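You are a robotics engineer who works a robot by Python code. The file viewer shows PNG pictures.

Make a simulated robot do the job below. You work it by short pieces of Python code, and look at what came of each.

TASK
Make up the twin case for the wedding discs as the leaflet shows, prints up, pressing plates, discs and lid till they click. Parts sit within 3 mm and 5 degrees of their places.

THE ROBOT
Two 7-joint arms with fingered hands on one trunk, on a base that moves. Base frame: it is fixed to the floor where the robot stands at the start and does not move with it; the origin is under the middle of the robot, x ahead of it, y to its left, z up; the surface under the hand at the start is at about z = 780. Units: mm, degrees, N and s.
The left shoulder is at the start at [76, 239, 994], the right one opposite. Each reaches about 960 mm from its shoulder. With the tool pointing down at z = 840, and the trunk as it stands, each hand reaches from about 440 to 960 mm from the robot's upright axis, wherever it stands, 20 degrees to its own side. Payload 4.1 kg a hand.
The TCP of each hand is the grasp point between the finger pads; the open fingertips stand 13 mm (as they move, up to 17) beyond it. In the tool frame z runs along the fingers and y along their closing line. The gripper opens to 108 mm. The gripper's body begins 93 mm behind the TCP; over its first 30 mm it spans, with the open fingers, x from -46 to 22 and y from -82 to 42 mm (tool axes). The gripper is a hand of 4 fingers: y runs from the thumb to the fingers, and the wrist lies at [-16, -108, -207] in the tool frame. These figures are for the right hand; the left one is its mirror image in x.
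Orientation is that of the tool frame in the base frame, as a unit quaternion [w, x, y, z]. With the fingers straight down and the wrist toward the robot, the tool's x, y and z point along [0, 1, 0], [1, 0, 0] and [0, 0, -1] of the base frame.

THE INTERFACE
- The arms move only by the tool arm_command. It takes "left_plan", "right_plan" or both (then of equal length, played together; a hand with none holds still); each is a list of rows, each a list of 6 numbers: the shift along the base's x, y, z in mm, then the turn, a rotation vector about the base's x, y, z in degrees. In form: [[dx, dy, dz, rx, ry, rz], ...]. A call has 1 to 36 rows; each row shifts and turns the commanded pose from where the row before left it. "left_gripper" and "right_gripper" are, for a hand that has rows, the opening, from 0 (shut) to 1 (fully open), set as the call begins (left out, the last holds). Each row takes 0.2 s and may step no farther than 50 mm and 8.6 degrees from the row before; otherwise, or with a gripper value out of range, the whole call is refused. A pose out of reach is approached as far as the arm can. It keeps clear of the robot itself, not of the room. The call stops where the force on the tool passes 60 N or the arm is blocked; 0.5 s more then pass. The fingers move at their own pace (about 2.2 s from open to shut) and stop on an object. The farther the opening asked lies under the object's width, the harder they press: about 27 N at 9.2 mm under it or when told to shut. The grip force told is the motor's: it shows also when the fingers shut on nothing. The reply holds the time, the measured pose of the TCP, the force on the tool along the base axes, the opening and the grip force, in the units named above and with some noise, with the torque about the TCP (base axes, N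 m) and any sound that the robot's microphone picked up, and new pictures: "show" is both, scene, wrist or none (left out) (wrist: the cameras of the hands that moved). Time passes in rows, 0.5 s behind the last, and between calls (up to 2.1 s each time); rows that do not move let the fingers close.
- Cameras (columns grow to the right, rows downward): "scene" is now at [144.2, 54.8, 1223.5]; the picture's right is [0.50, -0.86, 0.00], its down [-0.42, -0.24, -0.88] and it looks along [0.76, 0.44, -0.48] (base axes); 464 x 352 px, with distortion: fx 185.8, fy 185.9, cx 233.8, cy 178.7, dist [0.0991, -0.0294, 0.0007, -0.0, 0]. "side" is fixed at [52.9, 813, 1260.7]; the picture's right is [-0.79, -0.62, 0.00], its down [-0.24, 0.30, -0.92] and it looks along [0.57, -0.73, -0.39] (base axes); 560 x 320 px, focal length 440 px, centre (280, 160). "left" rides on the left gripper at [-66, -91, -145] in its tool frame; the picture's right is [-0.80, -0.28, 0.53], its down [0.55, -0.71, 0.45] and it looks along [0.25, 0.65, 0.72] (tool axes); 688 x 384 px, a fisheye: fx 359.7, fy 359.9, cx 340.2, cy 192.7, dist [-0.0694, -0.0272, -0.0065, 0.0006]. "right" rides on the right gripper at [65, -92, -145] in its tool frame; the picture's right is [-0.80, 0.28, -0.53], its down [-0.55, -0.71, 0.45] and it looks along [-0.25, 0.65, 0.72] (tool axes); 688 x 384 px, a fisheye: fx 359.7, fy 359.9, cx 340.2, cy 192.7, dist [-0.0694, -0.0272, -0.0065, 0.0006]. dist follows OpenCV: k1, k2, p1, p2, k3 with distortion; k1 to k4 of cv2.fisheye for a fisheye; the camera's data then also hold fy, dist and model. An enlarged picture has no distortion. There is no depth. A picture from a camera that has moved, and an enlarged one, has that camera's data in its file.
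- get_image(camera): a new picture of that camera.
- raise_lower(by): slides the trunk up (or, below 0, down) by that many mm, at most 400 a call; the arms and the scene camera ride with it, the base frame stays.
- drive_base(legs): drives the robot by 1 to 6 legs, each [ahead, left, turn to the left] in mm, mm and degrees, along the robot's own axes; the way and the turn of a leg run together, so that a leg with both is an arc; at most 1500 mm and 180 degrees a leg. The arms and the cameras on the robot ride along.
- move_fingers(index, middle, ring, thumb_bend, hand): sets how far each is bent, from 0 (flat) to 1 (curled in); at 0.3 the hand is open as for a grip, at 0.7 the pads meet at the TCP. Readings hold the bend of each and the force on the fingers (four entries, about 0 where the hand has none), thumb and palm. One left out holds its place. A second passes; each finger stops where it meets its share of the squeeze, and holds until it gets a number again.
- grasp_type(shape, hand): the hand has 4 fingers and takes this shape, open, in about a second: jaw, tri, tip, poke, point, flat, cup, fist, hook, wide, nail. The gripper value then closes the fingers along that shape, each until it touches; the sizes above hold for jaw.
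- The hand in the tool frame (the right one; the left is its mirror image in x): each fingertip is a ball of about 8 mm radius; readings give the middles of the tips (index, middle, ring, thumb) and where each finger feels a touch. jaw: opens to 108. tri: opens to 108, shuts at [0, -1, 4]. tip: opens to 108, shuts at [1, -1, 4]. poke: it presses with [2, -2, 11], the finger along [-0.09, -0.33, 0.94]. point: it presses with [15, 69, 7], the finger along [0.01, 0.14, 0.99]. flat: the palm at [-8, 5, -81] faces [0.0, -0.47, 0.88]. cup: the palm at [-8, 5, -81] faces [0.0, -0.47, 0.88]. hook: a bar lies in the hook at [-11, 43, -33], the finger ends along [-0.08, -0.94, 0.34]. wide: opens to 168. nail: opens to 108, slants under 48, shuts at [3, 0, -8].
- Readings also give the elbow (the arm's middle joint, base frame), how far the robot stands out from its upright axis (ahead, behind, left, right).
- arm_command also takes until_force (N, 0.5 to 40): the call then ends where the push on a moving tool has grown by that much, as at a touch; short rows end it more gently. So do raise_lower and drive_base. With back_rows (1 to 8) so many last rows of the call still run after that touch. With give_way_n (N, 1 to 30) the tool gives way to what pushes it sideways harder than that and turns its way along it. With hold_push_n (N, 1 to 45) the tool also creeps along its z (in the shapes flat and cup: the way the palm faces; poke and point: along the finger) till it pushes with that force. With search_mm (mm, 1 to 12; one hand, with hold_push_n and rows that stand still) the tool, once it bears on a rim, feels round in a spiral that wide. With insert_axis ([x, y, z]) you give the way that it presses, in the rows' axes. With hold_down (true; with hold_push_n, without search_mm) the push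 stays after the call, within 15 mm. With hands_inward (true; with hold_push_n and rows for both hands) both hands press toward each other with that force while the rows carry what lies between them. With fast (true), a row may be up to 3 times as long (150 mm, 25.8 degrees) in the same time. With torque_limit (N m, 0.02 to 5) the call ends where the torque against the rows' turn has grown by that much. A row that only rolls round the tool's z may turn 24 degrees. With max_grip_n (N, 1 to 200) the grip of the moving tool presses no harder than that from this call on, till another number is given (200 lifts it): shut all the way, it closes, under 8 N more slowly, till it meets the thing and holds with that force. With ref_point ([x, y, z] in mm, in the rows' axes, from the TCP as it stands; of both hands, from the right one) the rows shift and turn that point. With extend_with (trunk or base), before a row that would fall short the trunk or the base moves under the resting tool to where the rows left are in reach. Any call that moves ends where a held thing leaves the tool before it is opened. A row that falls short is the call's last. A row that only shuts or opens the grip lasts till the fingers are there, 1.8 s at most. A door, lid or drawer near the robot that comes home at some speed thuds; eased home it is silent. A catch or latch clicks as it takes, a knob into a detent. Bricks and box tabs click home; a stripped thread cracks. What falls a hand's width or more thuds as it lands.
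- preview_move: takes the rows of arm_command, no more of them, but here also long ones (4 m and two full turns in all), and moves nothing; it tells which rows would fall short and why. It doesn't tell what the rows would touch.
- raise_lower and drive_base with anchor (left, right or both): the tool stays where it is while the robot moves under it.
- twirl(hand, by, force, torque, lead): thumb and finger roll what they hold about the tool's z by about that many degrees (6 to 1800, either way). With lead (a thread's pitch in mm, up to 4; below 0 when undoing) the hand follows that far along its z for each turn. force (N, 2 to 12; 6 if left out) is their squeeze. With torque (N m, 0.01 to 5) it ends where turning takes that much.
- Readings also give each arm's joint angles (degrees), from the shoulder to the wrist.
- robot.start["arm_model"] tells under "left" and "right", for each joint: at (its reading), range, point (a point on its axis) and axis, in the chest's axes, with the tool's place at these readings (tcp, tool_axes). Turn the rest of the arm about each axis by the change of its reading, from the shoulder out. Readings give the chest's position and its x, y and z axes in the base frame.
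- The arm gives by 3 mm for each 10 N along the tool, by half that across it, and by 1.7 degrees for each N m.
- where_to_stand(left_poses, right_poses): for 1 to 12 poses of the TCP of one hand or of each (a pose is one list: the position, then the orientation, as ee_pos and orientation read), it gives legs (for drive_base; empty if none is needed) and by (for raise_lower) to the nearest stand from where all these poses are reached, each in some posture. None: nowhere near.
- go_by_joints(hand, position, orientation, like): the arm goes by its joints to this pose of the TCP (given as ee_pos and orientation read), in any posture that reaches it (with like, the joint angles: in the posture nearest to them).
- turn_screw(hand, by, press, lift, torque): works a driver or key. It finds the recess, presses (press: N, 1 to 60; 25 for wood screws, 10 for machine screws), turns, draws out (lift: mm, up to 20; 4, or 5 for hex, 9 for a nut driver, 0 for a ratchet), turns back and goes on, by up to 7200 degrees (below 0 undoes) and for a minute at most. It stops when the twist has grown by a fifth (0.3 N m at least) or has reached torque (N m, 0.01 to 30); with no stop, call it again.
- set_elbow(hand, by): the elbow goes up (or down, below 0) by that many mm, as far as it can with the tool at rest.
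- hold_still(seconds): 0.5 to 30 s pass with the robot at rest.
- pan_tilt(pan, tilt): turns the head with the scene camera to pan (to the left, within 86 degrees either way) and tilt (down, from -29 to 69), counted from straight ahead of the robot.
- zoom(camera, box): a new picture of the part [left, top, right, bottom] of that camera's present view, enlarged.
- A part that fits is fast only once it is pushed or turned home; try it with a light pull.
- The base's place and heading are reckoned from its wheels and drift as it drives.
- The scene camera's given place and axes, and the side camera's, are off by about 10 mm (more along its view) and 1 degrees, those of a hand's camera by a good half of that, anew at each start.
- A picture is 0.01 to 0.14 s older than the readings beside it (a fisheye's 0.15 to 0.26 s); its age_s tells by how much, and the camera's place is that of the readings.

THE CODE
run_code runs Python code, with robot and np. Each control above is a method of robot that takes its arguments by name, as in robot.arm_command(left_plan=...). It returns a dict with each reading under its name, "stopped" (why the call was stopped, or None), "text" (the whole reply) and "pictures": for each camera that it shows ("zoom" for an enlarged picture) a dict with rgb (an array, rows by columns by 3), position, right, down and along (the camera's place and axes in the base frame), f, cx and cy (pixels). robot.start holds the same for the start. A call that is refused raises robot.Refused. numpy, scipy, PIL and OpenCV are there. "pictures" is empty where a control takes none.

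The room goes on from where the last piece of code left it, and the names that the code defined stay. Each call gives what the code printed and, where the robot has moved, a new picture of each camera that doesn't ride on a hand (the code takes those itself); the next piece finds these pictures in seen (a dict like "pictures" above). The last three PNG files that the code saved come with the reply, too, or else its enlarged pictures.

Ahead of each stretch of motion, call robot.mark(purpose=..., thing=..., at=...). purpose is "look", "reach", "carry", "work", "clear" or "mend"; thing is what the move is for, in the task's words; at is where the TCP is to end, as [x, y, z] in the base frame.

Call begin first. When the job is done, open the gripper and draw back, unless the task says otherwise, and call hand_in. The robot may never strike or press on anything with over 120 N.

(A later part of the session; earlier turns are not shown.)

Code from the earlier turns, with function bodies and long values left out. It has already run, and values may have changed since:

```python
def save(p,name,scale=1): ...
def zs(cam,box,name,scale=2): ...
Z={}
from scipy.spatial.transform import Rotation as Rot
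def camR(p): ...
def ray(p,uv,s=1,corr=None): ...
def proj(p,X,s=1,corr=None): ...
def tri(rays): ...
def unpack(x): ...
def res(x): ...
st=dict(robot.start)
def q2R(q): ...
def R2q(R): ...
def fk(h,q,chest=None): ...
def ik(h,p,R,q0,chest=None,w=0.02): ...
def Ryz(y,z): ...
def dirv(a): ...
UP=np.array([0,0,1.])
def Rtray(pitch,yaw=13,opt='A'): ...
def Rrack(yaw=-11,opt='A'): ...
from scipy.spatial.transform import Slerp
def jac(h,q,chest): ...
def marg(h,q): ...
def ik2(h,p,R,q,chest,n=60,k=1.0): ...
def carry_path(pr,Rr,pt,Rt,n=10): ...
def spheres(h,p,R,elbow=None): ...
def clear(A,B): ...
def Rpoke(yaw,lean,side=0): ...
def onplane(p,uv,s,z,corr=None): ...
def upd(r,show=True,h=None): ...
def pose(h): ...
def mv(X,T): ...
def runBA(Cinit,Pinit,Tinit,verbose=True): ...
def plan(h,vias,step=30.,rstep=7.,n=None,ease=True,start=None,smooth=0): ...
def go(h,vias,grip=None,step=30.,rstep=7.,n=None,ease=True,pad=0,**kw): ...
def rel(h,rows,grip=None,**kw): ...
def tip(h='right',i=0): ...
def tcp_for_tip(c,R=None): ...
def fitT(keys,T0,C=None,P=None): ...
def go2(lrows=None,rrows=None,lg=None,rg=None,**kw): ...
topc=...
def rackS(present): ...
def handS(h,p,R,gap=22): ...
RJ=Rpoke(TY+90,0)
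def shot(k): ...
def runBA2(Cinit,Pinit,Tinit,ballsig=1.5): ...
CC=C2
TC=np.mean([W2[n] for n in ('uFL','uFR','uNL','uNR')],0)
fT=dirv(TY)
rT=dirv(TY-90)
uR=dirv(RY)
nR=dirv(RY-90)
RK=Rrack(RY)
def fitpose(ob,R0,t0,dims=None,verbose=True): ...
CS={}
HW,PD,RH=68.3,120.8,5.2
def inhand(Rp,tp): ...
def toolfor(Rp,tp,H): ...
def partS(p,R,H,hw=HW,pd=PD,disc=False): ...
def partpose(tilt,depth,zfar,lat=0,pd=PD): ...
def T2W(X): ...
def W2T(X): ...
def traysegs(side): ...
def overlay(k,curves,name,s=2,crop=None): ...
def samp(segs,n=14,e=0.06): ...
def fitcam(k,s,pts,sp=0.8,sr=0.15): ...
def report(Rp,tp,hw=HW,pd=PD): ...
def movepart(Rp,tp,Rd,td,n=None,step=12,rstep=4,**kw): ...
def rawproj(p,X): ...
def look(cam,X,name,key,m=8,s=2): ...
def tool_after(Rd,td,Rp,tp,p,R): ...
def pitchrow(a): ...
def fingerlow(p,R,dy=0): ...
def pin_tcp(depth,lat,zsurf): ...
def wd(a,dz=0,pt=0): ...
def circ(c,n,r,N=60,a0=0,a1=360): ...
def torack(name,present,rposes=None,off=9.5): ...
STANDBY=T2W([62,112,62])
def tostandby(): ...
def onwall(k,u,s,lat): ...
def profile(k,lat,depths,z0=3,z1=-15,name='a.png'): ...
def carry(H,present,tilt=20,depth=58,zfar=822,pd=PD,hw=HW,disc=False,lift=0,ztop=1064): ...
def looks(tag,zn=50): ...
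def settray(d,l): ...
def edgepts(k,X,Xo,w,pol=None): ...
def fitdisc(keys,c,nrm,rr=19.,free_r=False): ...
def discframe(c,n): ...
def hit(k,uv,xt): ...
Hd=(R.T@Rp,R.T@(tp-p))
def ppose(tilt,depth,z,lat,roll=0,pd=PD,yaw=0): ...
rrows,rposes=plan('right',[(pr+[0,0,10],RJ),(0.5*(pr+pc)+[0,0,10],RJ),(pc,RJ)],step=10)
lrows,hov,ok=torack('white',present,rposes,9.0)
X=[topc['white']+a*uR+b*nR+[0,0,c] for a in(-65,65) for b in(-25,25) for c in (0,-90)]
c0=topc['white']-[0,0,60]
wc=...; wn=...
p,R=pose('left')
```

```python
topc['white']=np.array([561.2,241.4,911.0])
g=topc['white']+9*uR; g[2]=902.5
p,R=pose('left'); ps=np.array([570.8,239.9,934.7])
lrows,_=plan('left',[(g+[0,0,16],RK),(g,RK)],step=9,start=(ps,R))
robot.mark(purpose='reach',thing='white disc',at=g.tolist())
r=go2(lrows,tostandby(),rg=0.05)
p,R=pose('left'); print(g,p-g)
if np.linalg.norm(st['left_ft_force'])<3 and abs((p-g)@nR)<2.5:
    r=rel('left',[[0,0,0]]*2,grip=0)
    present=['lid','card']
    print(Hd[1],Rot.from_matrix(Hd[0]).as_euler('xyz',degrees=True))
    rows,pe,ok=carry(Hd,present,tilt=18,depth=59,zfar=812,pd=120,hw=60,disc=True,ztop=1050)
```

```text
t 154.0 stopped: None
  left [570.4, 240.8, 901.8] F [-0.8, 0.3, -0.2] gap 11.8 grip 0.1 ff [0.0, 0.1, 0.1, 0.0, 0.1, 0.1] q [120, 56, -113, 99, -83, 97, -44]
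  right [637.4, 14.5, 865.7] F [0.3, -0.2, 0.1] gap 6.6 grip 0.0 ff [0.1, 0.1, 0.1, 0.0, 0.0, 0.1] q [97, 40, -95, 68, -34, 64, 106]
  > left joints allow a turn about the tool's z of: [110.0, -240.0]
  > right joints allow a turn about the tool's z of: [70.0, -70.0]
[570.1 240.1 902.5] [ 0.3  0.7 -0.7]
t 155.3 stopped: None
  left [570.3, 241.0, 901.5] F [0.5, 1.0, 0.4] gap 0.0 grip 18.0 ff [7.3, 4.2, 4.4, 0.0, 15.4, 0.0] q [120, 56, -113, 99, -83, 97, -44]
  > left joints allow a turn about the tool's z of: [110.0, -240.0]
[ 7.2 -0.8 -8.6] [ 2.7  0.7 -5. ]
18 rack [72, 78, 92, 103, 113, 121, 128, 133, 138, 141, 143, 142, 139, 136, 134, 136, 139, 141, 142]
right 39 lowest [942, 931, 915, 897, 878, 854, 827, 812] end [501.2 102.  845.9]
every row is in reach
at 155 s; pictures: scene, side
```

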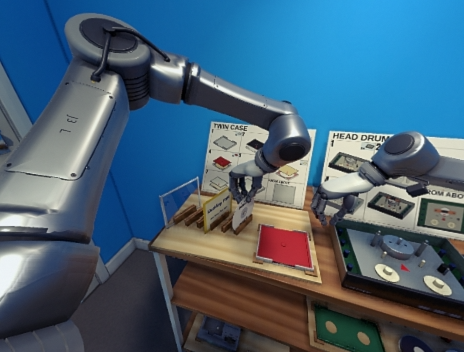

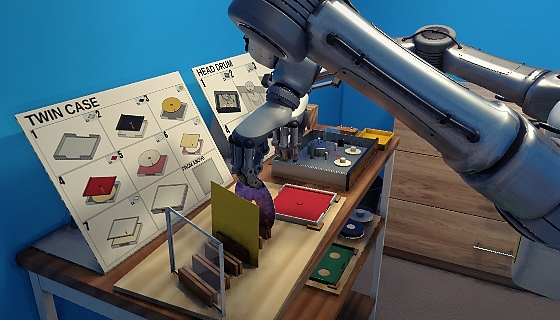

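```python
look('right',T2W([[-72,80,-9],[72,80,-9],[-72,-80,0],[72,-80,0]]),'a.png','r_r8')
look('right',T2W([[-12,12,-5],[12,12,-5],[-12,-12,-5],[12,-12,-5]]),'b.png','r_r8h',s=1)
for uv in ((697,379),(1068,635),(594,901),(840,457)):
    print(uv,[onplane(Z['l_w0'],uv,2,z,CC['l']).round(0).tolist() for z in (815,820,825)])
print([onplane(Z['l_w0'],uv,2,790.6,CC['l']).round(0).tolist() for uv in ((1115,701),(667,945),(756,436))])
```

```text
(697, 379) [[584.0, 315.0, 815.0], [585.0, 312.0, 820.0], [586.0, 308.0, 825.0]]
(1068, 635) [[608.0, 236.0, 815.0], [608.0, 234.0, 820.0], [609.0, 232.0, 825.0]]
(594, 901) [[518.0, 248.0, 815.0], [520.0, 246.0, 820.0], [522.0, 244.0, 825.0]]
(840, 457) [[597.0, 284.0, 815.0], [597.0, 281.0, 820.0], [598.0, 278.0, 825.0]]
[[606.0, 231.0, 791.0], [517.0, 244.0, 791.0], [584.0, 312.0, 791.0]]
at 155 s; pictures: a.png, b.png
```

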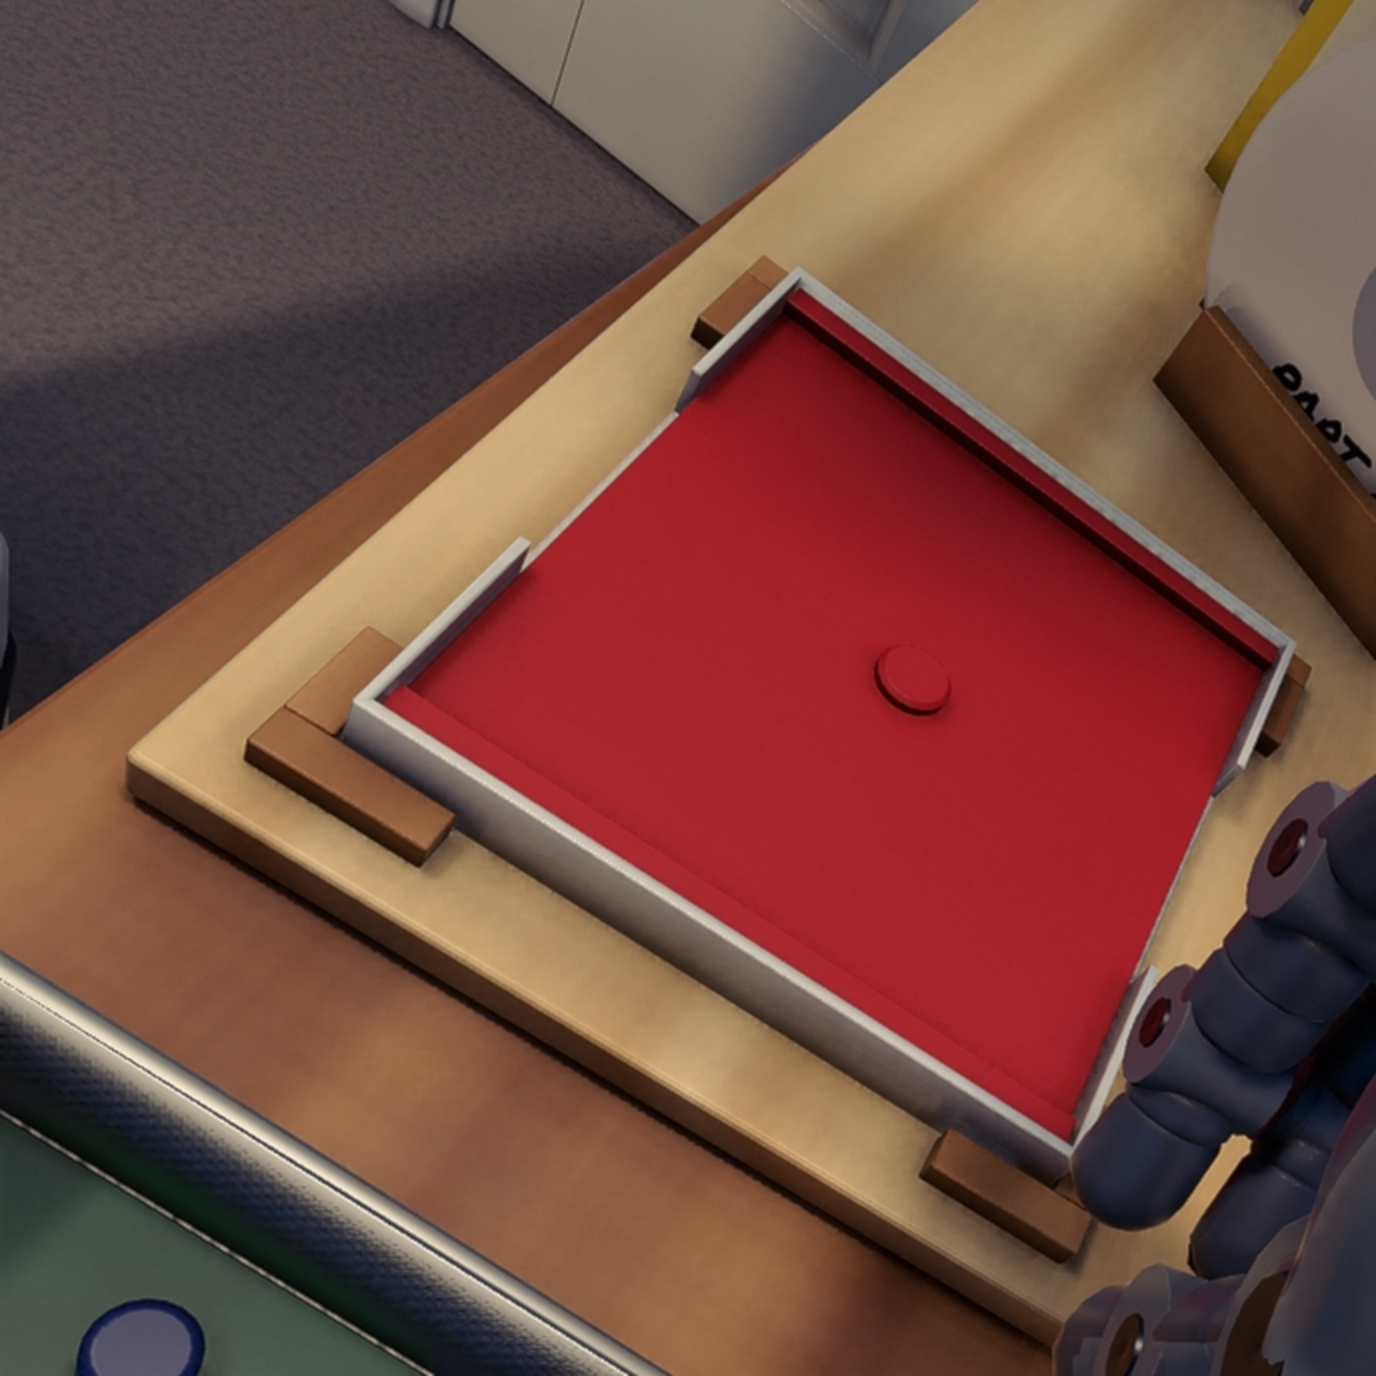

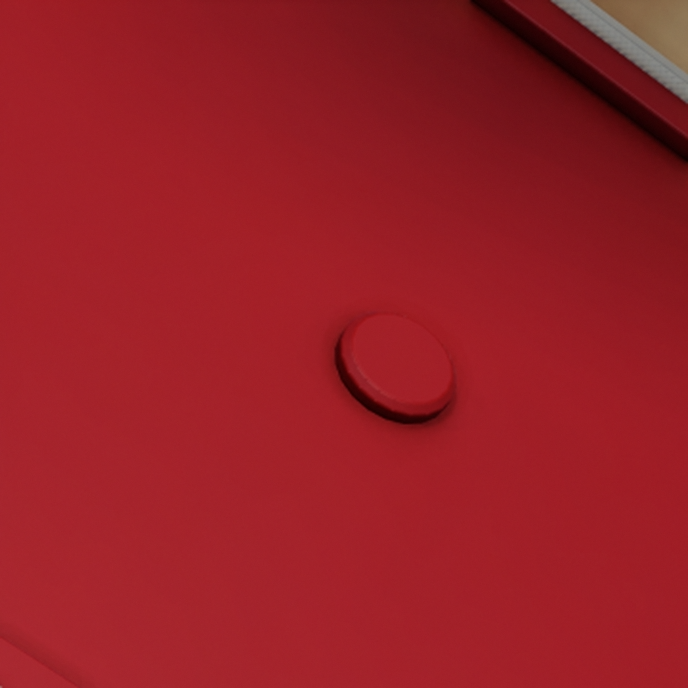

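```python
settray(0.5,-0.4)
fitcam('r_r8',2,{'uNR':(354,700),'uFR':(1076,1156),'uFL':(1296,643),'uNL':(799,268)})
print('hub top',W2T(onplane(Z['r_r8'],(915,676),2,TC[2]-3.6,CS['r_r8'])).round(2))
def holders():
    o=[]
    for k in topc:
        for a in np.linspace(-45,45,8):
            for b in (-7,7): c=topc[k]+a*uR+b*nR; o.append([c[0],c[1],820,7])
    return np.array(o)
def carry2(H,Q,present,lift,vi,hw=HW,pd=PD,disc=False,step=36):
    p0,R0=pose('left'); pe,Re=toolfor(*Q,H)
    sl=Slerp([0,1],Rot.from_matrix([R0,Re])); S=lambda s: sl(s).as_matrix()
    pre=[[0,0,z,0,0,0] for z in lift]; pa=p0+[0,0,sum(lift)]
    vias=[([pa[0]+f*(pe[0]-pa[0])+dx,pa[1]+f*(pe[1]-pa[1]),z],S(s)) for f,dx,z,s in vi]+[(pe,Re)]
    rows,poses=plan('left',vias,step=step,rstep=7.8,start=(pa,R0))
    RS=np.vstack([rackS(present),holders()]) if present else holders(); pr,Rr=pose('right'); rs=handS('right',pr,Rr,10)
    print(len(rows),'rack',[round(clear(np.vstack([partS(p,R,H,hw,pd,disc),handS('left',p,R,0)]),RS)) for p,R in poses])
    qq=np.array(st['left_joint angles']); cl=[]
    for p,R in poses:
        qq,e,pts=ik2('left',p,R,qq,np.array(st['chest position']),n=8)
        cl.append(round(clear(np.vstack([partS(p,R,H,hw,pd,disc),spheres('left',p,R,pts[3])]),spheres('right',pr,Rr,np.array(st['right_elbow'])))))
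    print('right',cl,'\nlowest',[round(partS(p,R,H,hw,pd,disc)[:,2].min()) for p,R in poses],'end',pe)
    rows=pre+rows
    t=robot.preview_move(left_plan=rows)['text'].split('\n')[0]; print(t); return rows,pe,t.startswith('every')
rows,pe,ok=carry2(Hd,ppose(18,60,4,-0.4,pd=120),present,(5,10,15,18),[(0.12,-2,972,.10),(0.55,-10,950,.55),(0.92,-3,890,.9)],hw=60,pd=120,disc=True)
```

```text
r_r8 cam [-0.17, 1.03, -2.66, -0.09, -0.19, -0.04] res [[0, -1], [1, 4], [0, 0], [-1, 0]]
hub top [ 0.6 -0.7 -3.6]
18 rack [8, 17, 35, 44, 52, 59, 65, 70, 74, 77, 79, 81, 81, 79, 76, 70, 64, 57, 56]
right [131, 139, 149, 144, 134, 125, 115, 105, 95, 85, 75, 66, 58, 51, 46, 44, 46, 55, 63] 
lowest [838, 846, 860, 862, 862, 862, 863, 863, 863, 864, 865, 865, 864, 862, 857, 851, 840, 822, 810] end [502.  102.6 843.5]
every row is in reach
at 155 s; pictures: scene, side
```

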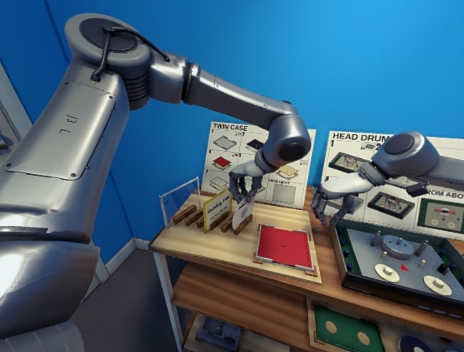

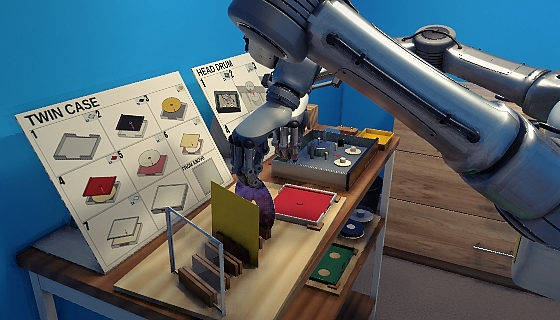

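```python
robot.mark(purpose='carry',thing='white disc',at=pe.tolist())
if ok: r=go2(rows+[[0]*6],[[0,0,0]],rg=0.05)
```

```text
t 161.1 stopped: None
  left [499.9, 103.7, 844.0] F [0.3, -0.2, 0.3] gap 0.0 grip 18.4 ff [9.9, 3.9, 1.4, 0.0, 15.0, 0.0] q [126, 36, -112, 124, -98, 67, 124]
  right [637.9, 15.4, 865.4] F [-0.1, -0.4, 0.4] gap 6.6 grip 0.1 ff [0.0, 0.0, 0.0, 0.0, 0.1, 0.0] q [97, 40, -95, 68, -34, 64, 106]
  > left joints allow a turn about the tool's z of: [80.0, -60.0]
  > right joints allow a turn about the tool's z of: [70.0, -70.0]
at 161 s; pictures: scene, side
```

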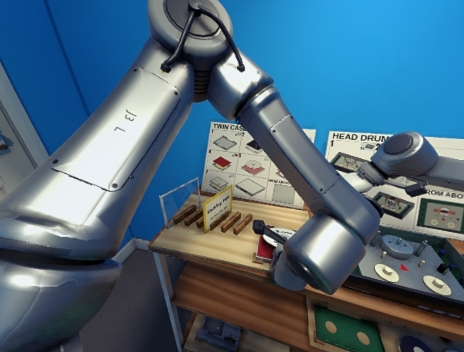

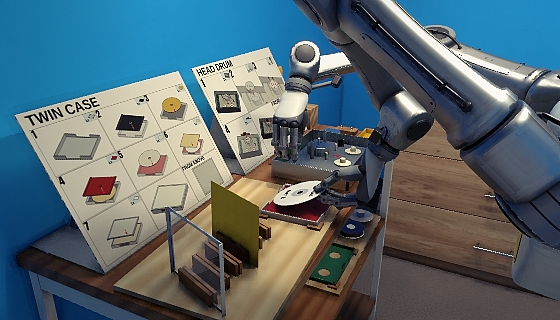

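```python
looks('w1',zn=45)
```

```text
at 161 s; pictures: a.png, b.png
```

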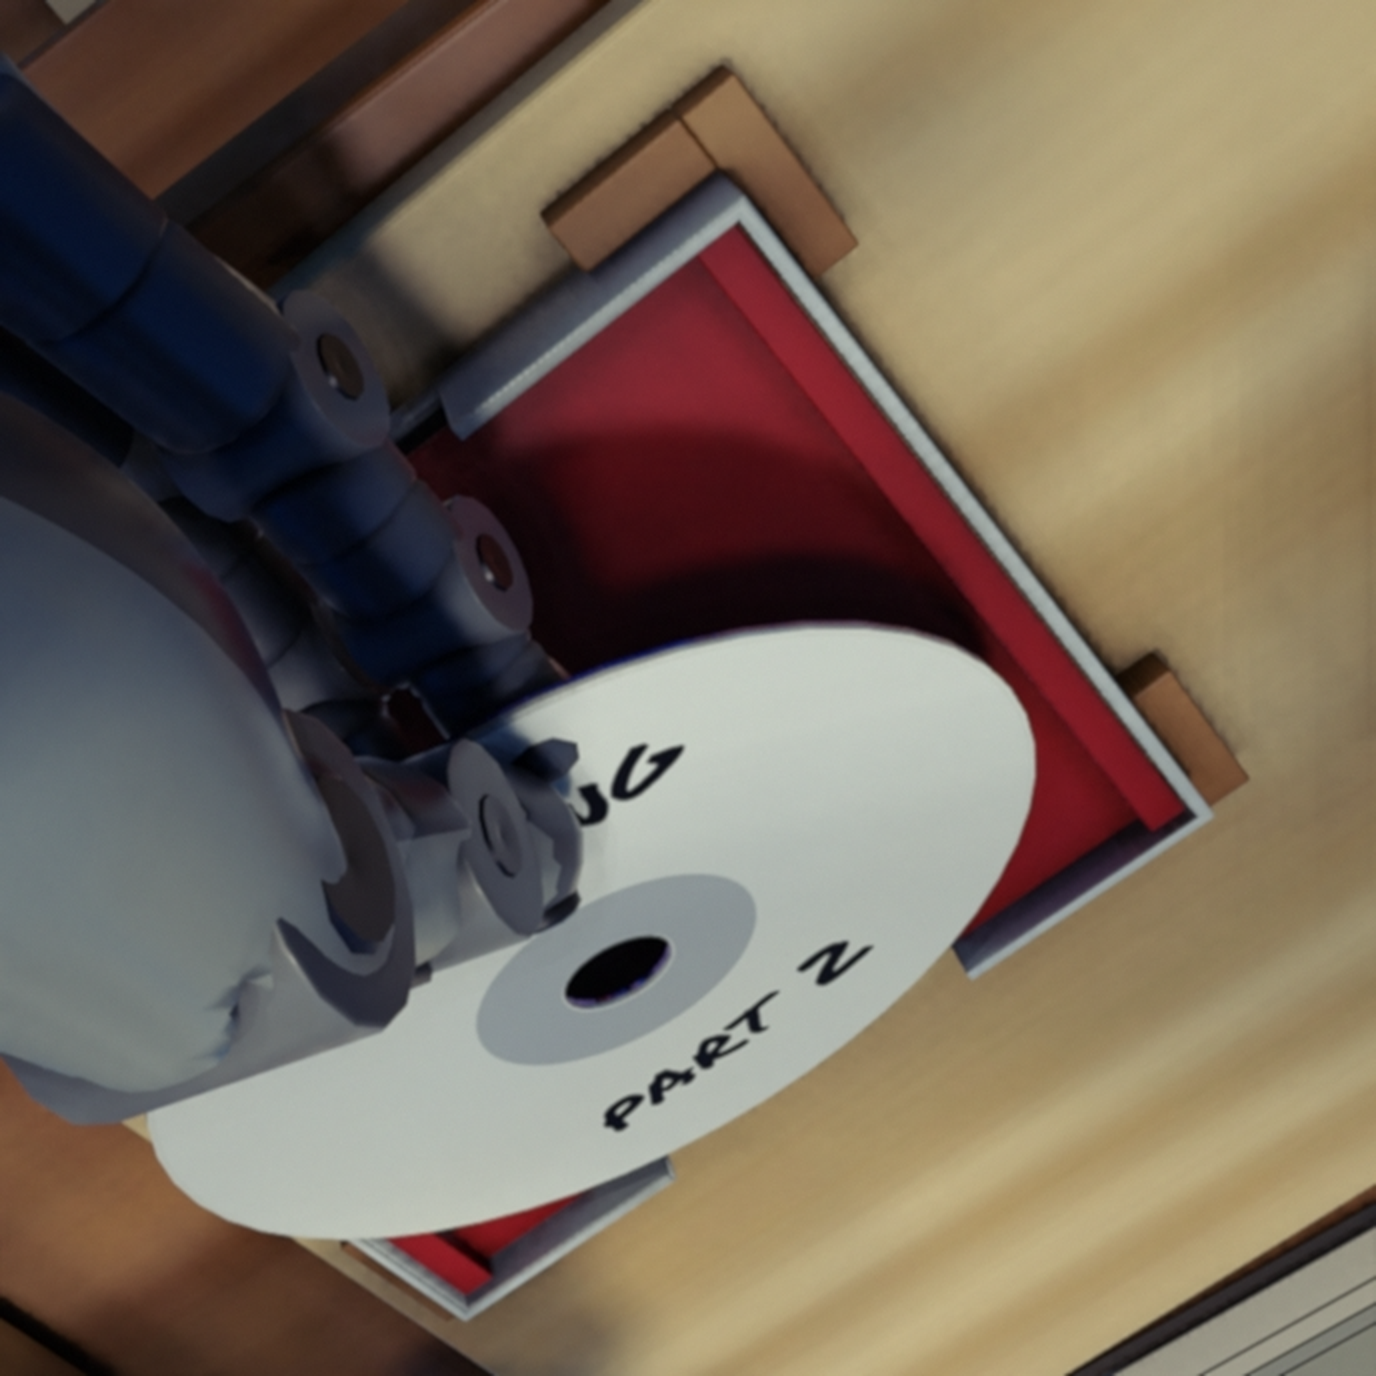

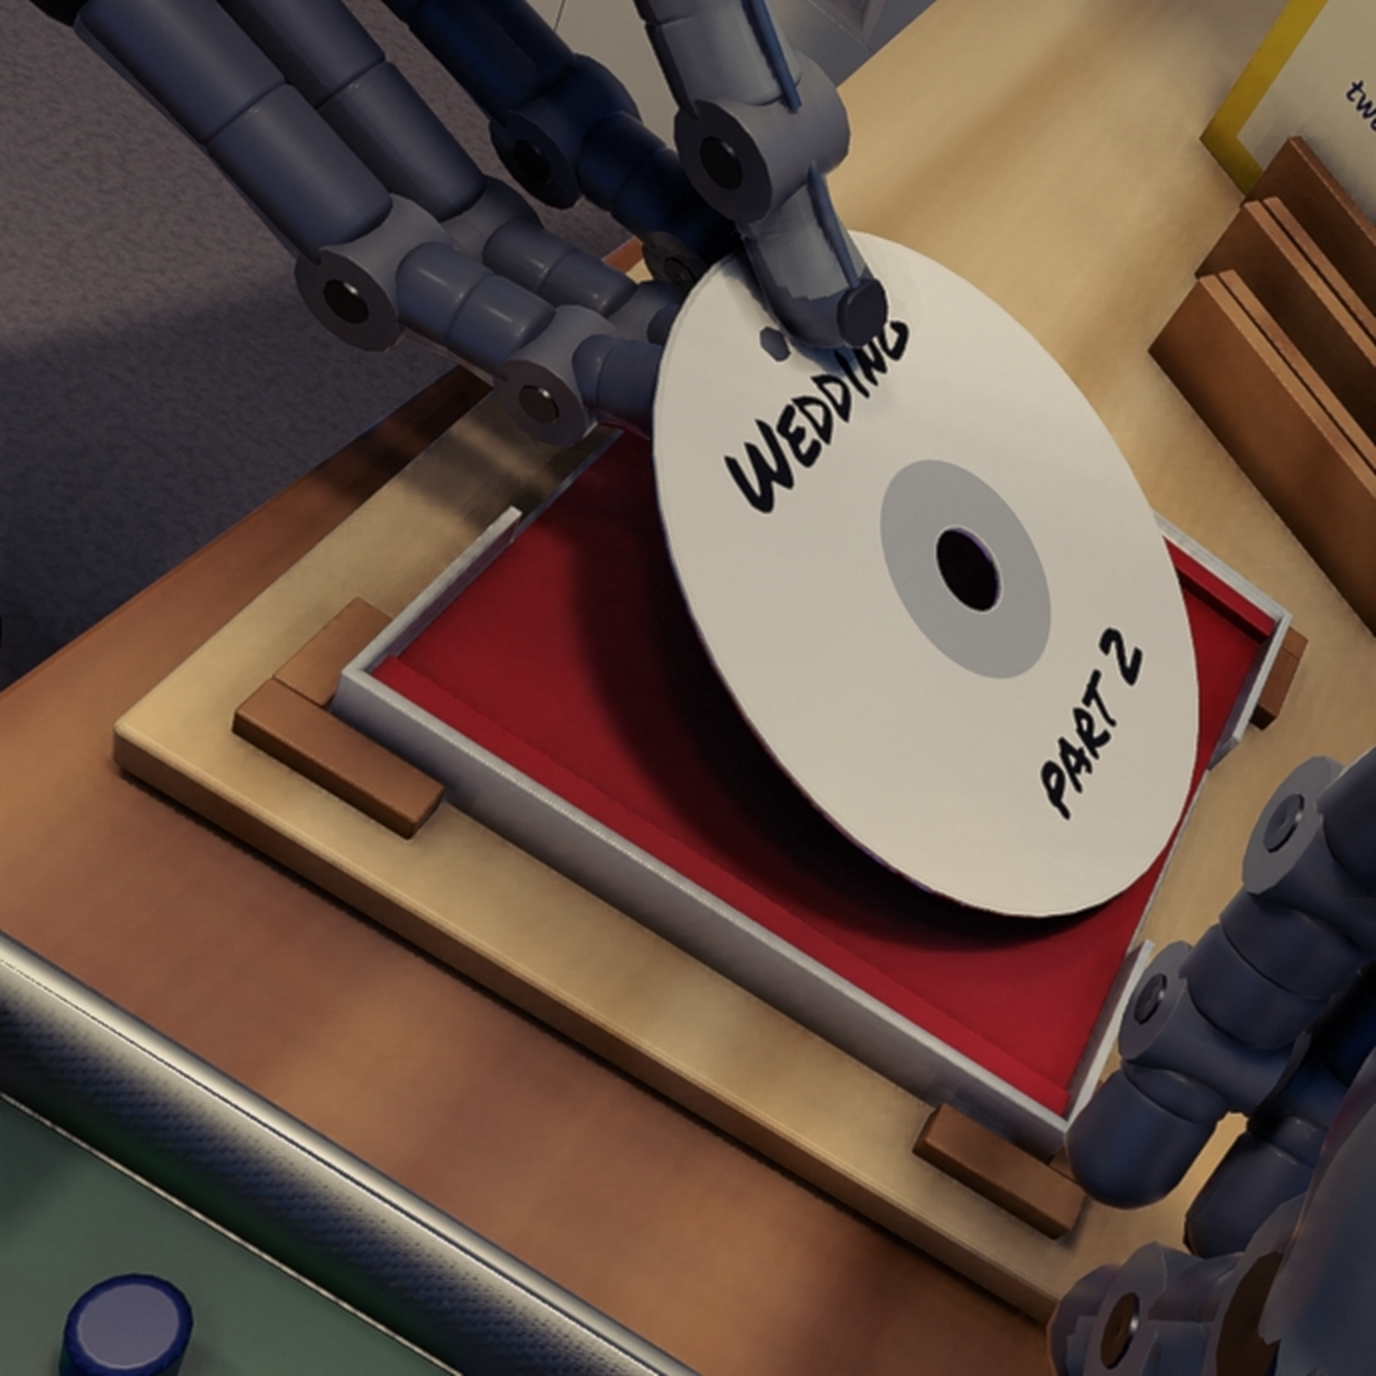

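```python
fitcam('l_w1',2,{'uNL':(744,193),'uFL':(1214,816),'uFR':(465,1322)})
fitcam('r_w1',2,{'uNR':(342,673),'uFR':(1068,1131),'uFL':(1293,613)})
Q=ppose(18,59,4.5,-1.5,pd=120)
dc,dn=fitdisc(['l_w1','r_w1'],Q[1]+Q[0]@[0,0,60],-Q[0][:,1],rr=19.35)
Rp,tp=discframe(dc,dn); print('far rim',W2T(tp+Rp@[0,0,120]).round(2))
Q=ppose(16,60.3,-5.1,-0.5,pd=120)
p,R=pose('left'); pe,Re=tool_after(*Q,Rp,tp,p,R); print(pe-p)
if np.linalg.norm(pe-p)<20:
    robot.mark(purpose='carry',thing='white disc',at=pe.tolist())
    r=go('left',[(pe,Re)],step=4.5,pad=1); print(pe)
```

```text
l_w1 cam [0.38, 0.64, 1.19, 0.02, 0.03, -0.01] res [[0, 1], [0, 0], [0, 0]]
r_w1 cam [0.22, 0.9, -2.78, -0.2, -0.11, -0.02] res [[0, -1], [4, 4], [-2, 0]]
centre [1.5, 0.08, 21.12] tilt 18.9 roll -0.7 ring 19.33 med 0.3
far rim [58.3  0.3  1.7]
[  0.2   0.4 -12.1]
t 162.6 stopped: None
  left [500.9, 101.1, 832.6] F [-0.1, -1.2, -0.6] gap 0.0 grip 18.2 ff [9.8, 3.5, 1.7, 0.1, 15.2, 0.1] q [125, 33, -113, 125, -101, 69, 129]
  > left joints allow a turn about the tool's z of: [70.0, -50.0]
[500.1 104.1 831.9]
at 163 s; pictures: scene, side
```

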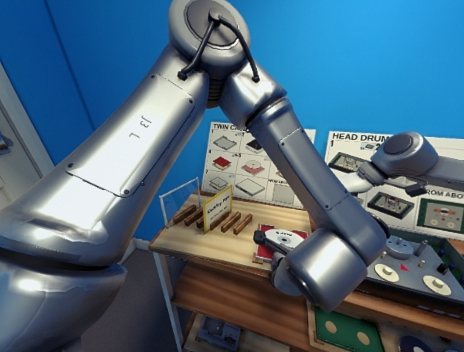

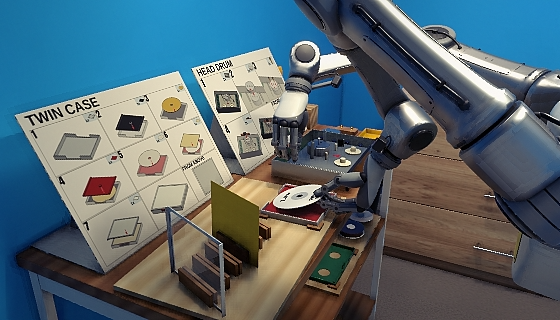

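```python
looks('w2',zn=32)
```

```text
at 163 s; pictures: a.png, b.png
```

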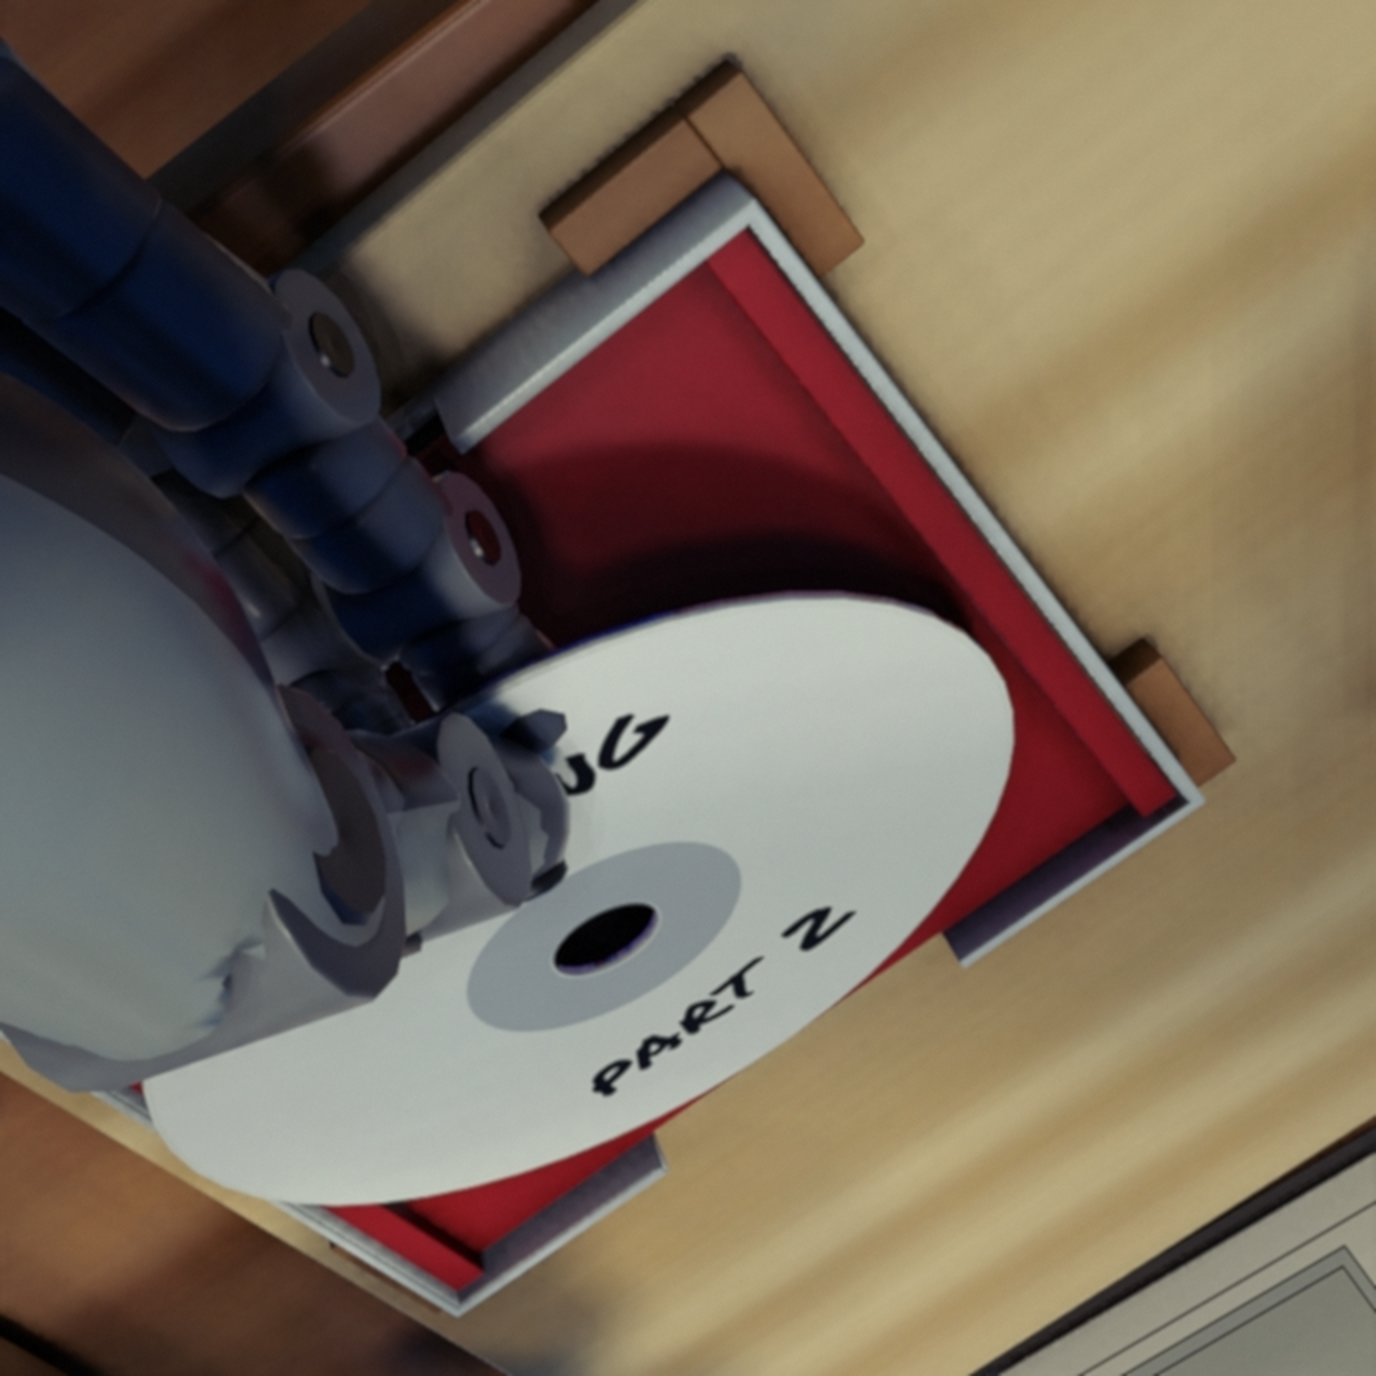

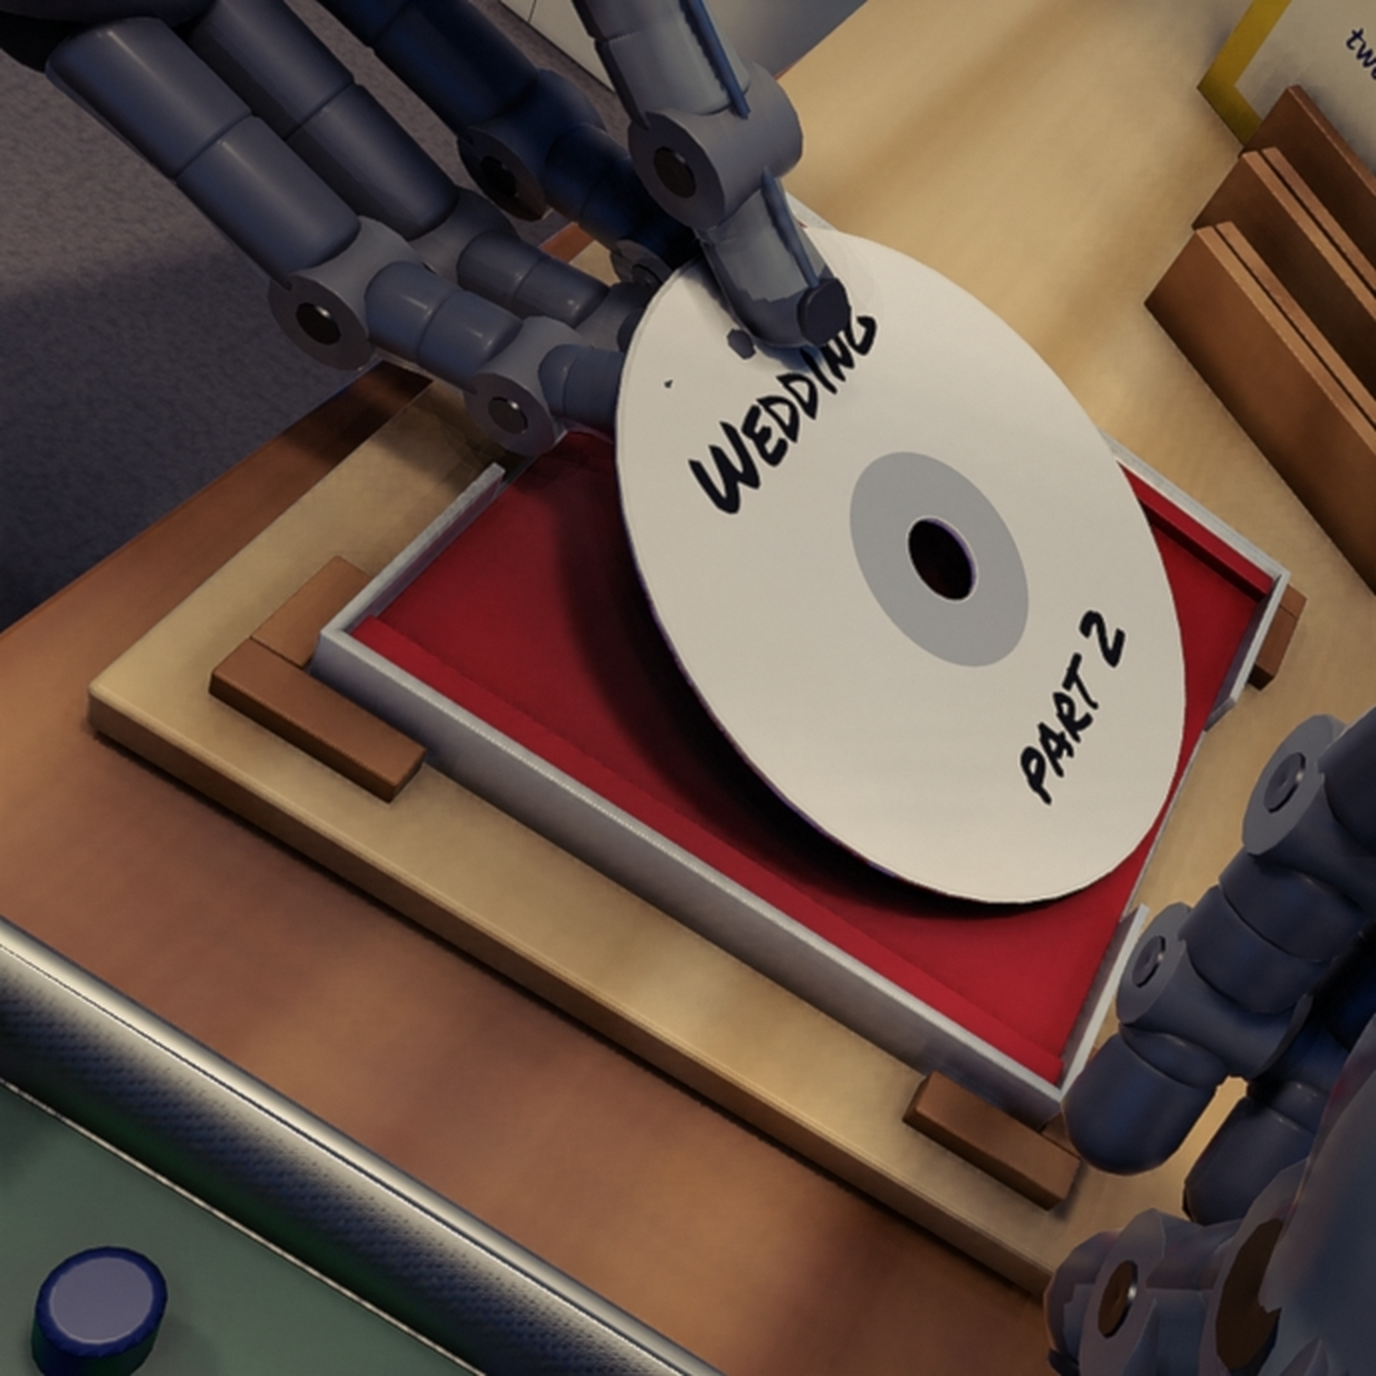

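```python
fitcam('l_w2',2,{'uNL':(752,196),'uFL':(1205,801),'uFR':(458,1318)})
fitcam('r_w2',2,{'uNR':(319,634),'uFR':(1060,1101),'uFL':(1291,573)})
dc,dn=fitdisc(['l_w2','r_w2'],Q[1]+Q[0]@[0,0,60],-Q[0][:,1],rr=19.35)
Rp,tp=discframe(dc,dn); print('far rim',W2T(tp+Rp@[0,0,120]).round(2))
```

```text
l_w2 cam [1.14, 0.62, 0.43, 0.02, -0.01, 0.09] res [[1, 1], [0, -1], [-1, 0]]
r_w2 cam [0.55, 0.49, -1.67, -0.1, -0.06, -0.02] res [[0, -1], [5, 5], [-2, 0]]
centre [1.98, 0.0, 12.85] tilt 16.4 roll -0.4 ring 19.34 med 0.27
far rim [59.5  0.1 -4.1]
at 163 s; pictures: none, as the robot has not moved
```

```python
zs_=W2T(dc)[2]-0.6-(37-W2T(dc)[0]-0.8)*np.tan(np.radians(16.4))
pp=pin_tcp(37,0,zs_)+[0,0,5.0]
robot.mark(purpose='reach',thing='white disc',at=pp.tolist())
rr_,_=plan('right',[(pp+0.3*(STANDBY-pp)+[0,0,14],RJ),(pp,RJ)],step=22)
go2([list(0.4*fT-0.22*rT+[0,0,-0.3])]*2,rr_,rg=0.05)
print(W2T(tip()),(tip()-dc)@dn-8)
robot.mark(purpose='work',thing='white disc',at=(pp-[0,0,3]).tolist())
r=rel('right',[[0,0,-1.2]]*2+[[0,0,0]]*4,hold_push_n=3,hold_down=True); print(W2T(tip()),(tip()-dc)@dn-8)
```

```text
t 164.5 stopped: None
  left [501.0, 103.4, 831.2] F [0.0, -0.4, 0.2] gap 0.0 grip 17.8 ff [9.8, 3.7, 2.0, 0.1, 15.1, 0.0] q [125, 33, -113, 125, -101, 69, 129]
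  right [596.9, 110.0, 824.9] F [-0.3, 0.7, 0.5] gap 6.6 grip 0.0 ff [0.1, 0.1, 0.0, 0.1, 0.0, 0.0] q [98, 31, -96, 71, -37, 54, 114]
  > left joints allow a turn about the tool's z of: [70.0, -50.0]
  > right joints allow a turn about the tool's z of: [70.0, -70.0]
[39.   0.3 15.6] 5.092788669739429
t 166.2 stopped: None
  right [598.3, 112.4, 821.3] F [1.9, 0.7, 4.8] gap 5.8 grip 0.1 ff [4.3, 0.0, 0.1, 0.0, 0.0, 0.0] q [97, 31, -96, 71, -37, 54, 113]
  > right joints allow a turn about the tool's z of: [70.0, -70.0]
[40.1 -1.  11.8] 1.806968524940748
at 166 s; pictures: scene, side
```

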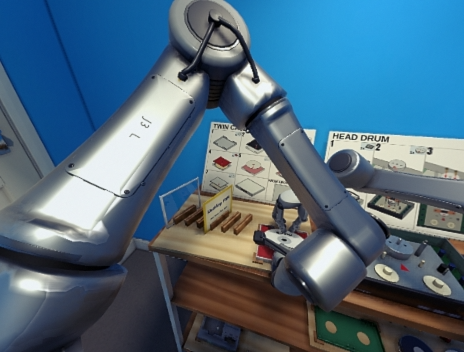

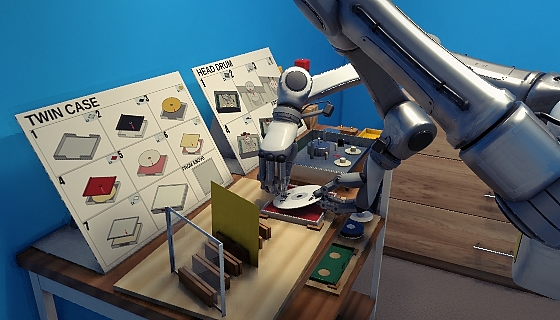

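```python
looks('w3',zn=32)
```

```text
at 166 s; pictures: a.png, b.png
```

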